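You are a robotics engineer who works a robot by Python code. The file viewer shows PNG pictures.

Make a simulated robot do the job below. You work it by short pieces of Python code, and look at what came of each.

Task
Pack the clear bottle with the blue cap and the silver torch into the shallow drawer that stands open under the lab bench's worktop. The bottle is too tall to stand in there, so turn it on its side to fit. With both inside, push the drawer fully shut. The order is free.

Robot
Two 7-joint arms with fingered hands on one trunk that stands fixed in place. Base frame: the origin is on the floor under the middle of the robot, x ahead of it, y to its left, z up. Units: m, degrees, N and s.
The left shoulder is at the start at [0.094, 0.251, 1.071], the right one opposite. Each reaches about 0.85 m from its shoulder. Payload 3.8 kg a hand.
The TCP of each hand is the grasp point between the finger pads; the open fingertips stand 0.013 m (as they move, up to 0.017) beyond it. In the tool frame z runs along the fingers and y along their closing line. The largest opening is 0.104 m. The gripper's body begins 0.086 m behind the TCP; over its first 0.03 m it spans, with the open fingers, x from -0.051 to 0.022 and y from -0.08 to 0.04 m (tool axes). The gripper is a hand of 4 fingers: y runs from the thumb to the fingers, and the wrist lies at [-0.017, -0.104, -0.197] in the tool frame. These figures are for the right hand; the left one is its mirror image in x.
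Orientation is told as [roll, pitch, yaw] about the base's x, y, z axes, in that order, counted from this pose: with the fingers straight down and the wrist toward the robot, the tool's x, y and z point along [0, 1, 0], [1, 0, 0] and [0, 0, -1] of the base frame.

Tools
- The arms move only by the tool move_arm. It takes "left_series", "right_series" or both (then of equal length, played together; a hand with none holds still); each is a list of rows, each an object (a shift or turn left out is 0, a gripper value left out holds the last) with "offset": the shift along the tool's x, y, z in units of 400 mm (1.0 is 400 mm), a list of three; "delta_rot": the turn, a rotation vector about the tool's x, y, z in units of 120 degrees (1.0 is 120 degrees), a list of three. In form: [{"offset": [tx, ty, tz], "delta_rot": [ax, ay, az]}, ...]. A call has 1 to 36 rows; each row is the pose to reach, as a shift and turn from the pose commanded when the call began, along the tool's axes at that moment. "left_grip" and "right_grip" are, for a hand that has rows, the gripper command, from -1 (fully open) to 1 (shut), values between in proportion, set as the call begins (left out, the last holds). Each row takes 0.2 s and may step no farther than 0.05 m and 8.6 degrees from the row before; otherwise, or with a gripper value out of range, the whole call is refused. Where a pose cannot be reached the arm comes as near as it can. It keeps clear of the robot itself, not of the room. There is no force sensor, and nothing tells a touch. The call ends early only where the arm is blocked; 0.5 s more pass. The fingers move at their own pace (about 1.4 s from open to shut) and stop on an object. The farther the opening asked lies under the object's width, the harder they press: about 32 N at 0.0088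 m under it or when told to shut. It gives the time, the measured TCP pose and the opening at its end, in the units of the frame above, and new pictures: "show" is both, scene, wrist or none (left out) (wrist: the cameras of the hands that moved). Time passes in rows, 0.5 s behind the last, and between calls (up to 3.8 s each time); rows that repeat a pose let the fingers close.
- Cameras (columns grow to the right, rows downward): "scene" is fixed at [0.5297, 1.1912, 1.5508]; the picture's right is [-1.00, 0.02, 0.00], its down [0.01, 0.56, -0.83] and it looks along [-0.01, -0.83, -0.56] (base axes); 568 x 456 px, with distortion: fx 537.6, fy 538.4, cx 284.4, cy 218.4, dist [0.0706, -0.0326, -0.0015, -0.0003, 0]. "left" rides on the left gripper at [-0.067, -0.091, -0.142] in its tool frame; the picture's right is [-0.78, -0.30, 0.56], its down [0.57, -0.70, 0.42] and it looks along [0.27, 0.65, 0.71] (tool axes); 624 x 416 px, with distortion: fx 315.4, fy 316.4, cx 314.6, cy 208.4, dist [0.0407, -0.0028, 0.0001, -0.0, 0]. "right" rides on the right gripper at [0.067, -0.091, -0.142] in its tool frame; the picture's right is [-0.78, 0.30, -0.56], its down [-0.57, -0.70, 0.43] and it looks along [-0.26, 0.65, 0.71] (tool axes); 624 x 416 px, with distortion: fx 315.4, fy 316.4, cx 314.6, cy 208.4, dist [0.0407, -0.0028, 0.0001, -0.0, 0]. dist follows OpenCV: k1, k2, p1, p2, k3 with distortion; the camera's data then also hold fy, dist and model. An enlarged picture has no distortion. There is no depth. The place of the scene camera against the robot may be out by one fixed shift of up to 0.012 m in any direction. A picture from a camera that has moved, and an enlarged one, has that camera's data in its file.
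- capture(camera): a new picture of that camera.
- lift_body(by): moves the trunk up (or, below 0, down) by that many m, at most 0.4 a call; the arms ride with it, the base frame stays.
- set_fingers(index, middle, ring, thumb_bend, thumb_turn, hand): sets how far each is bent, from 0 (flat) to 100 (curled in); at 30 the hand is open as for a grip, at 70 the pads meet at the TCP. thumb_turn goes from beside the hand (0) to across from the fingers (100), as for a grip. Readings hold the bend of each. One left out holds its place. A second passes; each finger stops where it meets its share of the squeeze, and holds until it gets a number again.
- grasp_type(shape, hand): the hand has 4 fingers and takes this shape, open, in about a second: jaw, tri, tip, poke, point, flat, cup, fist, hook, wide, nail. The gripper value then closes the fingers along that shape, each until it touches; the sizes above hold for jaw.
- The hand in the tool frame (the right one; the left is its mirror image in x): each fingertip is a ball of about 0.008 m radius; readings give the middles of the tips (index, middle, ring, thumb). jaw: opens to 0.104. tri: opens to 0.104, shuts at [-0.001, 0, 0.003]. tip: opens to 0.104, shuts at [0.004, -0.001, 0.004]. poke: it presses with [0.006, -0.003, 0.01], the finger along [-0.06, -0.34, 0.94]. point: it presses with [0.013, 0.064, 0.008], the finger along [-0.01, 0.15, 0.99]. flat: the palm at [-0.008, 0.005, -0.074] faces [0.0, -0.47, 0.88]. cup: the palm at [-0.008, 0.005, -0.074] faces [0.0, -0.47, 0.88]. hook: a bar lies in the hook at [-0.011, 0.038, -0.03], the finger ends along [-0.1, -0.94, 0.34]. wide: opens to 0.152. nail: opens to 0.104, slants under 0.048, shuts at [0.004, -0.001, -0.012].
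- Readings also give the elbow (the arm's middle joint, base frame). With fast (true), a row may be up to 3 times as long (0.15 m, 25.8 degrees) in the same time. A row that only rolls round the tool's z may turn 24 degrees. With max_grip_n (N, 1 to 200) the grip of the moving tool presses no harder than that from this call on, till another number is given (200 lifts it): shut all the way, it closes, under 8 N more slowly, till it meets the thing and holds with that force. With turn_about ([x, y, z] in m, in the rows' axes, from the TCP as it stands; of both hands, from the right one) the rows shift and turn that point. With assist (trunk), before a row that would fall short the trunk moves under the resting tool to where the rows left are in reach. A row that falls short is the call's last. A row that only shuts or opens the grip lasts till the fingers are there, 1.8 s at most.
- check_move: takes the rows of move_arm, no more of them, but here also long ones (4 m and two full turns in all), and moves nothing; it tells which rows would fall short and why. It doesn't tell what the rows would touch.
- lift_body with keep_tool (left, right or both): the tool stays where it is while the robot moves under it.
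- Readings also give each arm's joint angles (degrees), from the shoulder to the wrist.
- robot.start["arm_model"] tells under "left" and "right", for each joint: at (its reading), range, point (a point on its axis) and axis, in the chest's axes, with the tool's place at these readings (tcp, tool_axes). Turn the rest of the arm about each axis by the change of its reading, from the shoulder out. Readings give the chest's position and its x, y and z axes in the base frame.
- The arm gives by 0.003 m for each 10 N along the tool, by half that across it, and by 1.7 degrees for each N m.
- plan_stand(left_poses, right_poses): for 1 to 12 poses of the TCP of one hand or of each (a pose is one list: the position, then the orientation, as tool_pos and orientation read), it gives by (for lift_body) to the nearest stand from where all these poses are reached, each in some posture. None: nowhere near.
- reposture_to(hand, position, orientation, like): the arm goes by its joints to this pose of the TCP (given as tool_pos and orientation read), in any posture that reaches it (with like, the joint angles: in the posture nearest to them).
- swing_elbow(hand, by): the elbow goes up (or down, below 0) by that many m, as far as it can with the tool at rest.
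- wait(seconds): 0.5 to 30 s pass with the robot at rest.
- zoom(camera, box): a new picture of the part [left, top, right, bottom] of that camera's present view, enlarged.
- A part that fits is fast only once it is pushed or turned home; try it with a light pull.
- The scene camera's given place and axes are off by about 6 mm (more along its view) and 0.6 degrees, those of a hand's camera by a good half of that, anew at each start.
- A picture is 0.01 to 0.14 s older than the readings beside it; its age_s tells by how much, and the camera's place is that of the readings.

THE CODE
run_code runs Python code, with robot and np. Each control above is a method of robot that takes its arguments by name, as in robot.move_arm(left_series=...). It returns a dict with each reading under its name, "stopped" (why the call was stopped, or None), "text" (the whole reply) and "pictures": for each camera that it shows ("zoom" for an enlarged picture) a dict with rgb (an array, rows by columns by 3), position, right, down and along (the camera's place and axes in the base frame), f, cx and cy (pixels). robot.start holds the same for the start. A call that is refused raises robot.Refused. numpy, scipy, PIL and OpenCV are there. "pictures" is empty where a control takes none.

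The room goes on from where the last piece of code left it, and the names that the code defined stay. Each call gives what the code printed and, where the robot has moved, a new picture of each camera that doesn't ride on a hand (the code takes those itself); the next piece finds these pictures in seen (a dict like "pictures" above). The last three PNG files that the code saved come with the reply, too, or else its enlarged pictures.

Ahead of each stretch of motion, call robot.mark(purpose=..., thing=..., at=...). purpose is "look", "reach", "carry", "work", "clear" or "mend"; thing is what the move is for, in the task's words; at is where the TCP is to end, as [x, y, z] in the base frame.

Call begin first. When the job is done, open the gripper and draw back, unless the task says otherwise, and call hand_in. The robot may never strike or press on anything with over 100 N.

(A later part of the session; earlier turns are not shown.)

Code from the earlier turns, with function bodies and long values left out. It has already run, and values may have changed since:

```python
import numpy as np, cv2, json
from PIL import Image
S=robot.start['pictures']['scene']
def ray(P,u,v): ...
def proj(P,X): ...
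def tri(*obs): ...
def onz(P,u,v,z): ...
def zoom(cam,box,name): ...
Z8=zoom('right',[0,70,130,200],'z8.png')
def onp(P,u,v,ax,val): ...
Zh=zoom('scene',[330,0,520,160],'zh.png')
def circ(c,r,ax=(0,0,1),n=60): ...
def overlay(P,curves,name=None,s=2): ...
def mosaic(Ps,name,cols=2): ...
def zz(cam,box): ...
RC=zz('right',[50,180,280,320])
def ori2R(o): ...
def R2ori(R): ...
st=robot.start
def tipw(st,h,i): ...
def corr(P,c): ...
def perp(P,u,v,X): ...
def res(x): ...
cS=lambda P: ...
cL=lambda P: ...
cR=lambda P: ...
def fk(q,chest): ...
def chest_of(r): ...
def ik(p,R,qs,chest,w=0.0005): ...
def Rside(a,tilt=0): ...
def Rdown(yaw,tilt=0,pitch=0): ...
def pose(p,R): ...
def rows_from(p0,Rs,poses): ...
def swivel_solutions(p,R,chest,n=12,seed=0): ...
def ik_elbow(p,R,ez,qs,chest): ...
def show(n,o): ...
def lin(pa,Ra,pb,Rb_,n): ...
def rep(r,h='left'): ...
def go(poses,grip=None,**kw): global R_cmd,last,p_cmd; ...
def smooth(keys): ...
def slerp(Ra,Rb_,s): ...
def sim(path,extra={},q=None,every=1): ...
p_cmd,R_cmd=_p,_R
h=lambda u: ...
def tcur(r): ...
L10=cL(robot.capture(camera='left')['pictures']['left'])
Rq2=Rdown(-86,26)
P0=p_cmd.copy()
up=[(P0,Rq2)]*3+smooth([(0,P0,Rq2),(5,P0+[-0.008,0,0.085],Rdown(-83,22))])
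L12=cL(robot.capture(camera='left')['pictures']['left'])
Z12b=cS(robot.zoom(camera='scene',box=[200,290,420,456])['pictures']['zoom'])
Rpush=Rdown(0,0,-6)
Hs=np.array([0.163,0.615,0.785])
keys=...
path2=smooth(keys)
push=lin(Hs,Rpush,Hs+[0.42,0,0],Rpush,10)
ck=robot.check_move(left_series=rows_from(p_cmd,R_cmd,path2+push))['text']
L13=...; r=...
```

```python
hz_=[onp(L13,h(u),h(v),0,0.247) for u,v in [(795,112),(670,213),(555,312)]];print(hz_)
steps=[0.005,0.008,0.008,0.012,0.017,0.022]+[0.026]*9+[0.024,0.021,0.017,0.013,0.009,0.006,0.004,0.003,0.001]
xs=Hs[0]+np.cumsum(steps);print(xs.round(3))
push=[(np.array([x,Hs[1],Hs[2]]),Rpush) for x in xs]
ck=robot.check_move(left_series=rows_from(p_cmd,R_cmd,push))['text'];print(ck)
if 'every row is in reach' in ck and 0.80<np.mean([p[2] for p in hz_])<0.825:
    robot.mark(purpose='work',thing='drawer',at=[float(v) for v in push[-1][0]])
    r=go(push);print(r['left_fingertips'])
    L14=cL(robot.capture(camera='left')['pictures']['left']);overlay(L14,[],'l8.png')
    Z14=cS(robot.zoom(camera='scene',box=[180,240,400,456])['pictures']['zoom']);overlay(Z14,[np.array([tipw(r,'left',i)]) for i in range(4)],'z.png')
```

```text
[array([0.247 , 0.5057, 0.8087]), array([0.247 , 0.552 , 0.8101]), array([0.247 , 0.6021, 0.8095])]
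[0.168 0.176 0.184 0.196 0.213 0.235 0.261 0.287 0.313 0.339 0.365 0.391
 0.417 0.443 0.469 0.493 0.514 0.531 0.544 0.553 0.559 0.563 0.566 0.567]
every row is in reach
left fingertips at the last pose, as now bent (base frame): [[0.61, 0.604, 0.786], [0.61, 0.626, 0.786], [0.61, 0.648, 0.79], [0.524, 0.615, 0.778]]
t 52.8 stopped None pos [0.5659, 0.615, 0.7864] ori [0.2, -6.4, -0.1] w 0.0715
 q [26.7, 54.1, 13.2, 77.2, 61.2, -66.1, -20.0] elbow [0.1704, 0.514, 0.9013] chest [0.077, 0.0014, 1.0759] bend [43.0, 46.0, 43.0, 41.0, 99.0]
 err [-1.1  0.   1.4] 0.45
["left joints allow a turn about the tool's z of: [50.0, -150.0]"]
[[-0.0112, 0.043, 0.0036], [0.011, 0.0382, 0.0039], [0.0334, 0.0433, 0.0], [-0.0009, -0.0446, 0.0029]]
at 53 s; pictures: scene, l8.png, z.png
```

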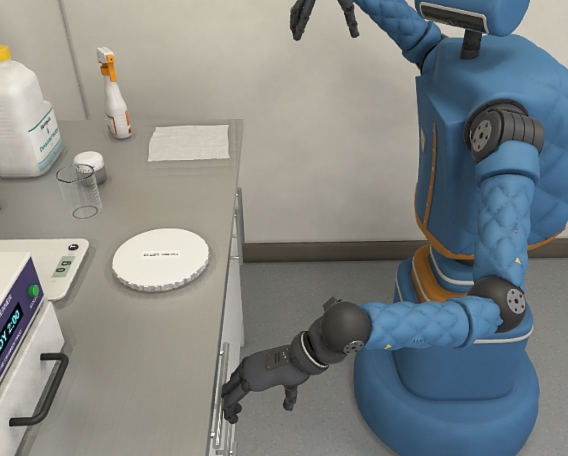

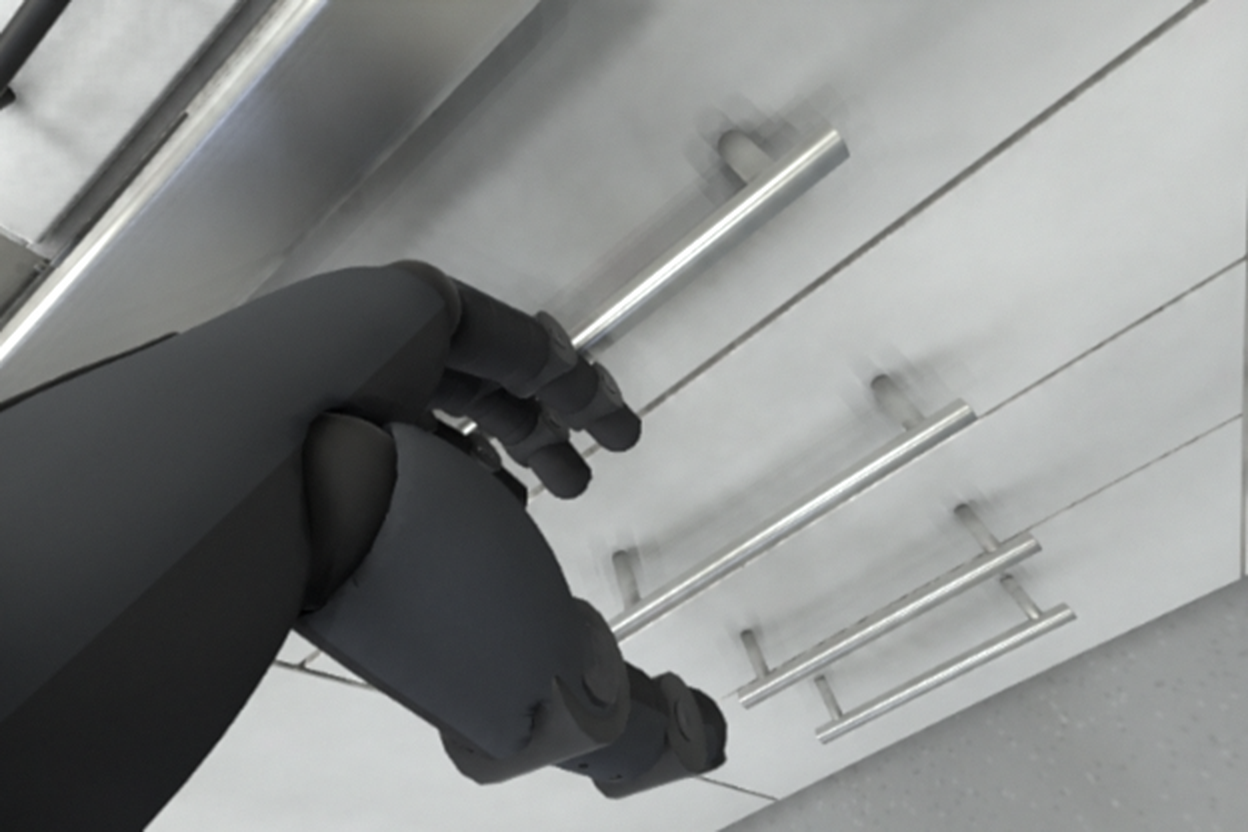

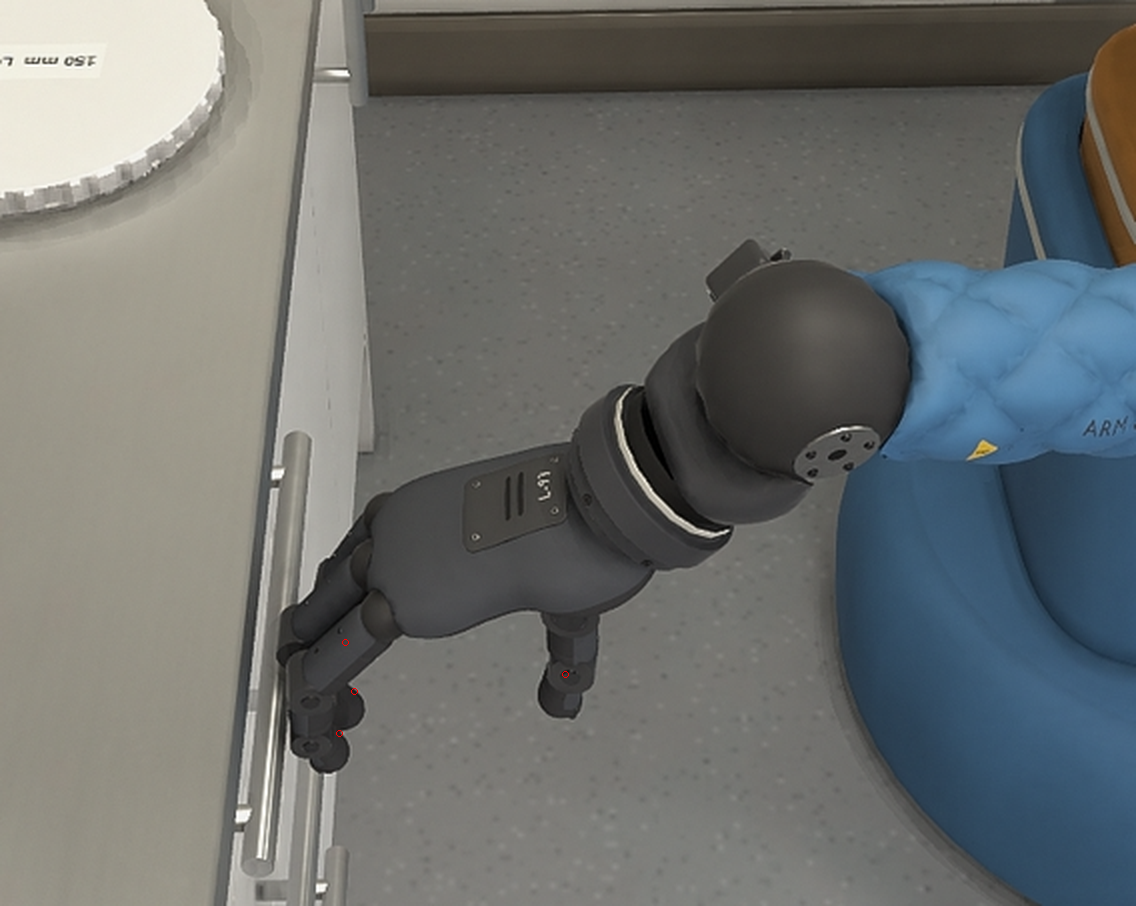

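```python
Za=cL(zz('left',[350,20,500,120]));Zb=cL(zz('left',[420,130,624,330]));Zc=cL(zz('left',[520,0,624,70]));Zd=cL(zz('left',[520,100,624,170]))
mosaic([Za,Zb,Zc,Zd],'m.png')
Ze=cS(zz('scene',[190,385,280,456]));overlay(Ze,[],'z.png')
Zf=cS(zz('scene',[190,270,290,370]));overlay(Zf,[],'z2.png')
```

```text
at 53 s; pictures: m.png, z.png, z2.png
```

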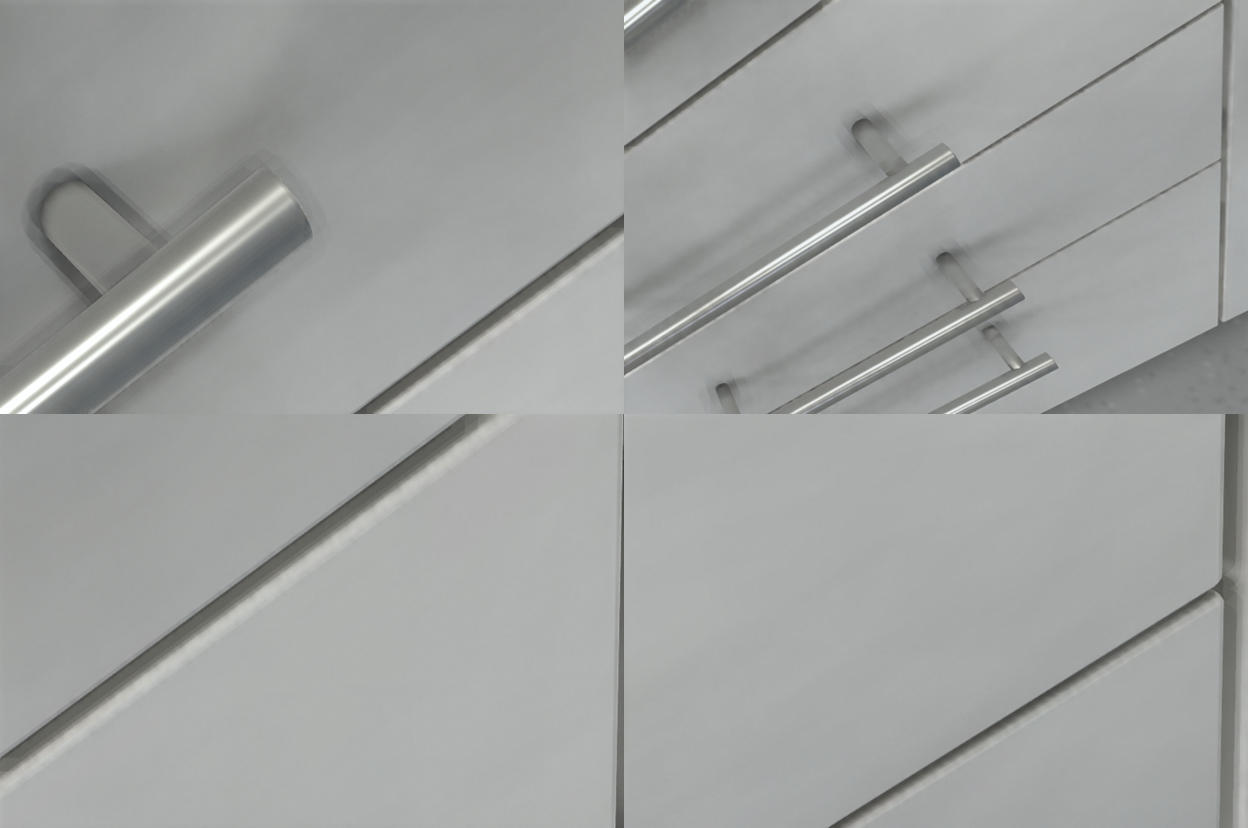

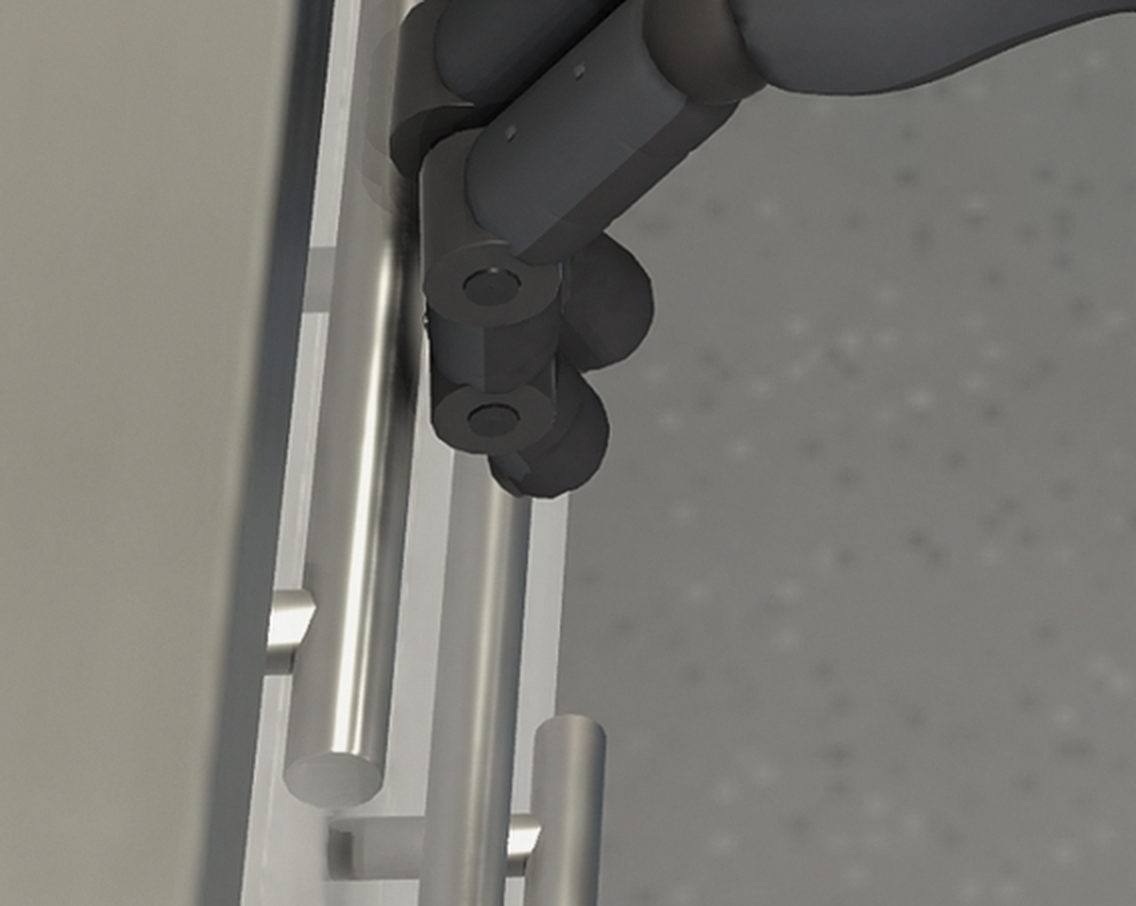

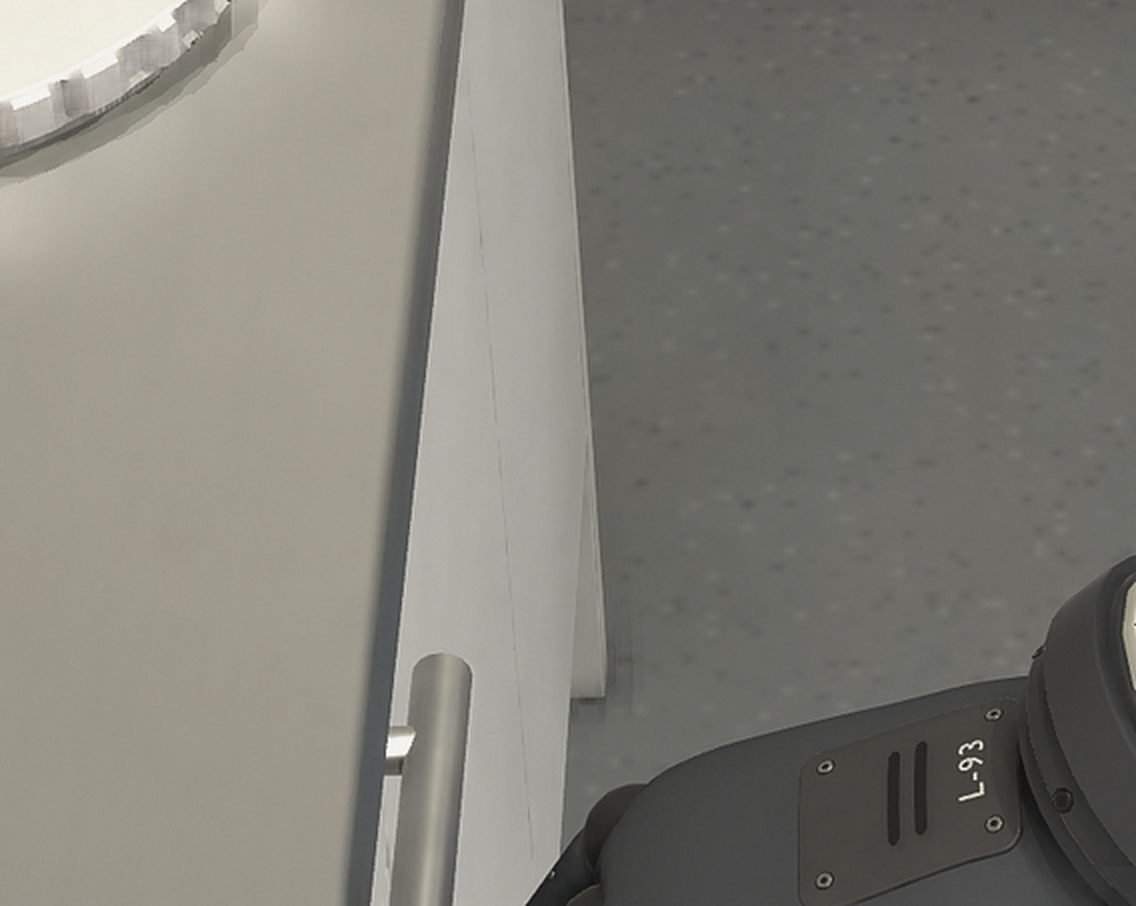

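```python
def xz(obs):
    A=[];b=[]
    for P,u,v in obs:
        o,d=ray(P,u,v);n=np.array([d[2],-d[0]]);n/=np.linalg.norm(n);A.append(n);b.append(n@o[[0,2]])
    return np.linalg.lstsq(np.array(A),np.array(b),rcond=None)[0].round(4)
print('top',xz([(Za,287,199),(Ze,h(335),h(760))]),xz([(Za,60,383),(Ze,h(376),h(260))]),xz([(Za,287,199),(Zf,h(441),h(680))]))
print('2nd',xz([(Zb,951-624,153),(Ze,h(464),h(890))]),xz([(Zb,951-624,153),(Ze,h(491),h(520))]))
print('3rd',xz([(Zb,1017-624,290),(Ze,h(570),h(740))]))
# gap widths seen by the hand camera, on the plane of the fronts
for P,a,b in [(Zc,(236,575-414),(244,586-414)),(Zd,(1050-624,690-414),(1054-624,696-414))]:
    A=onp(P,*a,0,0.668);Bq=onp(P,*b,0,0.668);print(A,Bq)
for P,uv in [(Za,(287,199)),(Zb,(327,153)),(Zb,(393,290)),(Zb,(428,359))]: print(onp(P,*uv,0,0.631))
```

```text
top [0.6335 0.8035] [0.6341 0.803 ] [0.6332 0.8037]
2nd [0.6333 0.6539] [0.6333 0.6539]
3rd [0.6337 0.503 ]
[0.668  0.4057 0.735 ] [0.668  0.405  0.7329]
[0.668  0.3902 0.5876] [0.668  0.3897 0.5855]
[0.631  0.504  0.8051]
[0.631  0.5054 0.6574]
[0.631  0.5071 0.5096]
[0.631  0.5076 0.387 ]
at 53 s; pictures: none, as the robot has not moved
```

```python
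P0=p_cmd.copy()
path=[(P0+np.array(d),Rpush) for d in ([-0.015,0,0],[-0.04,0,0.004],[-0.07,-0.003,0.014],[-0.10,-0.008,0.028],[-0.122,-0.012,0.04],[-0.135,-0.015,0.048],[-0.14,-0.015,0.05])]
robot.mark(purpose='clear',thing='drawer',at=[float(v) for v in path[-1][0]])
r=go(path,grip=-1)
Ze2=cS(zz('scene',[190,385,280,456]))
L15=cL(robot.capture(camera='left')['pictures']['left']);overlay(L15,[],'l8.png')
a=overlay(Ze,[],s=1);b=overlay(Ze2,[],s=1);W=Image.new('RGB',(1136,453));W.paste(a,(0,0));W.paste(b,(568,0));W.save('z.png')
S2=robot.capture(camera='scene')['pictures']['scene']
W=Image.new('RGB',(1136,912));W.paste(Image.fromarray(S['rgb'][:,:284]).resize((568,912)),(0,0));W.paste(Image.fromarray(S2['rgb'][:,:284]).resize((568,912)),(568,0));W.save('cmp.png')
```

```text
t 54.6 stopped None pos [0.4278, 0.6005, 0.8362] ori [0.1, -6.1, -0.1] w 0.0946
 q [-5.3, 49.4, 49.3, 106.0, 66.6, -79.9, -15.8] elbow [0.0574, 0.5089, 0.8817] chest [0.0778, 0.0014, 1.0748] bend [32.0, 30.0, 30.0, 35.0, 98.0]
 err [0.8 0.5 1.2] 0.17
["left joints allow a turn about the tool's z of: [160.0, -90.0]"]
at 56 s; pictures: scene, l8.png, z.png, cmp.png
```

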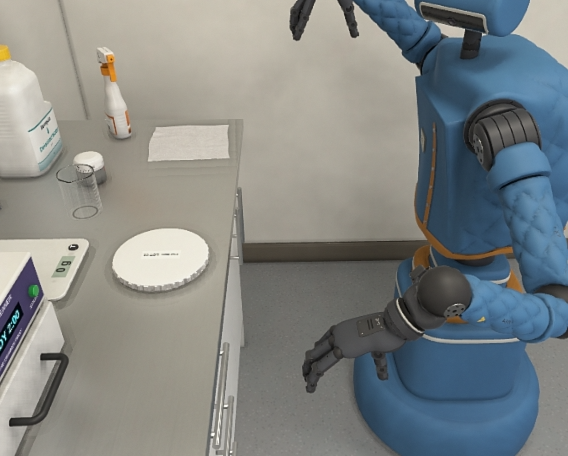

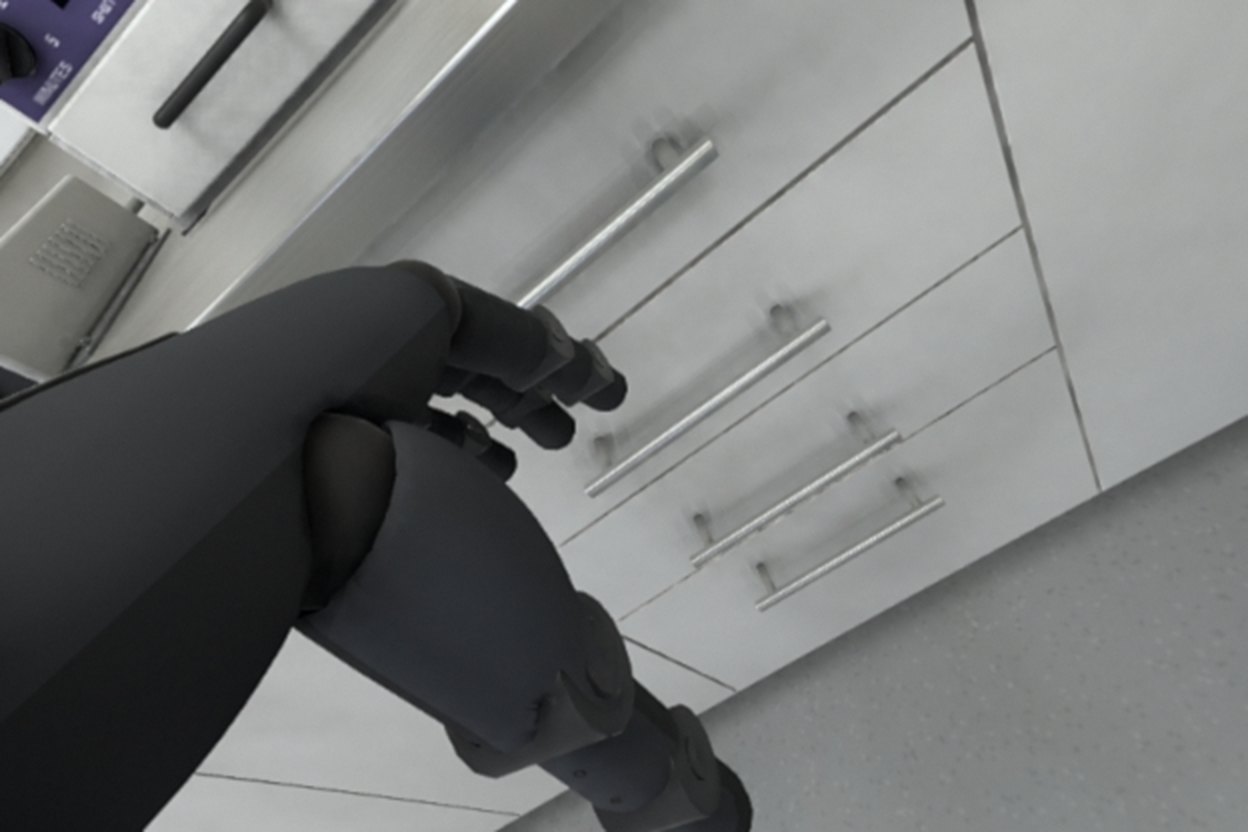

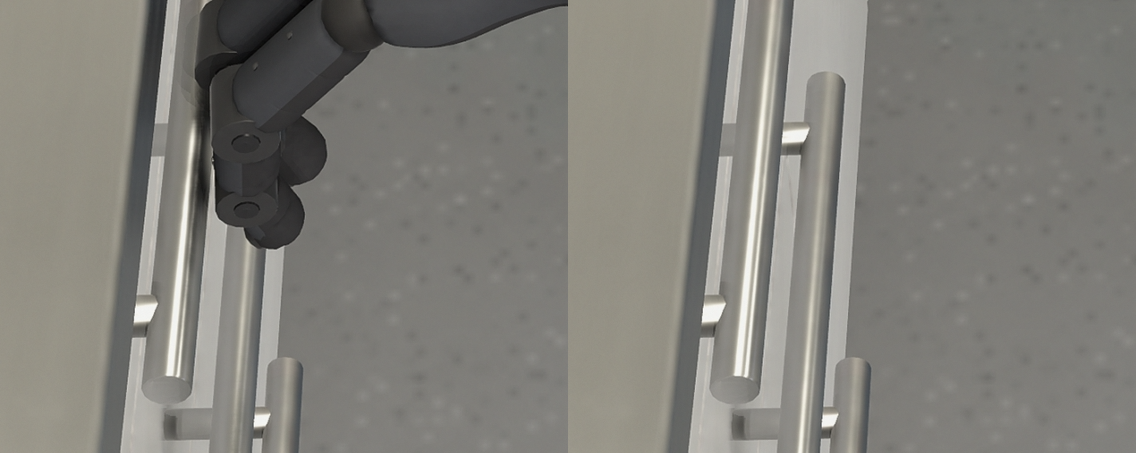

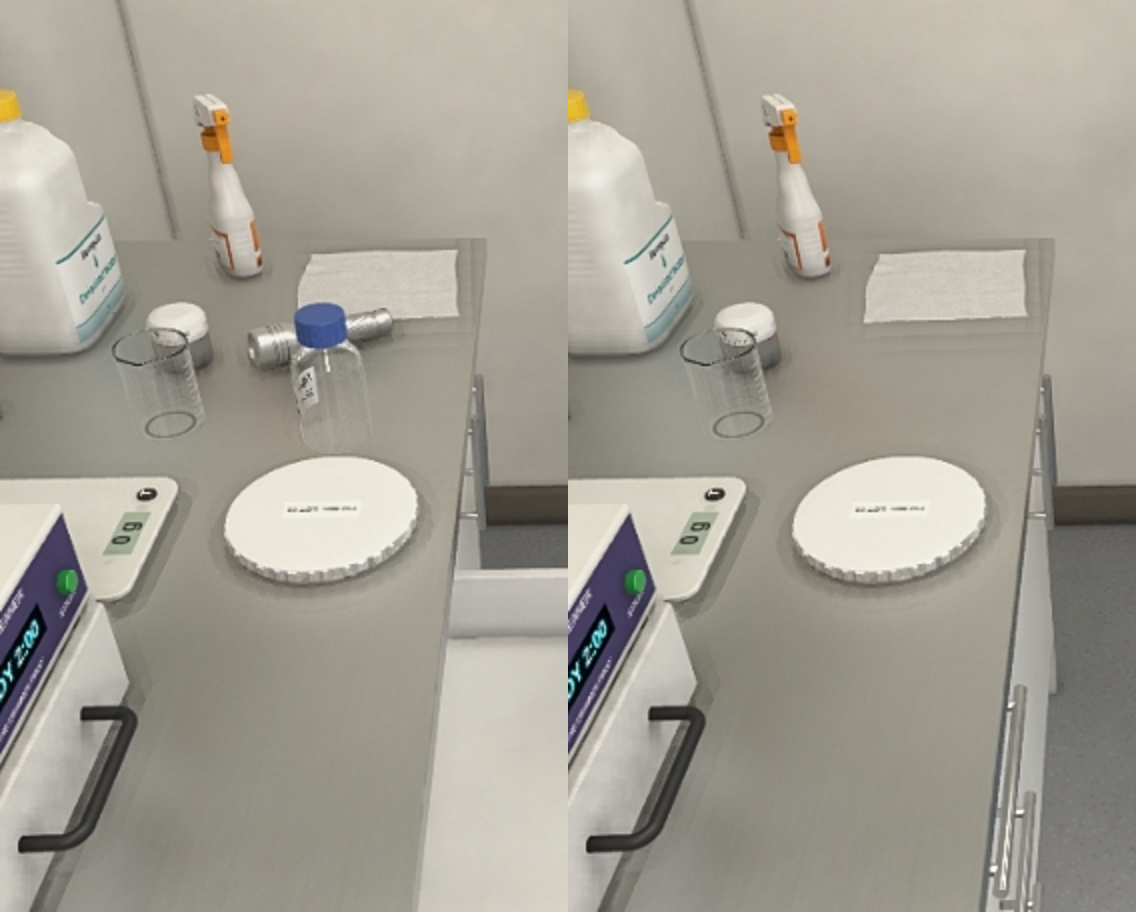

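Request:
hand_in()

```text
Handed in.
```

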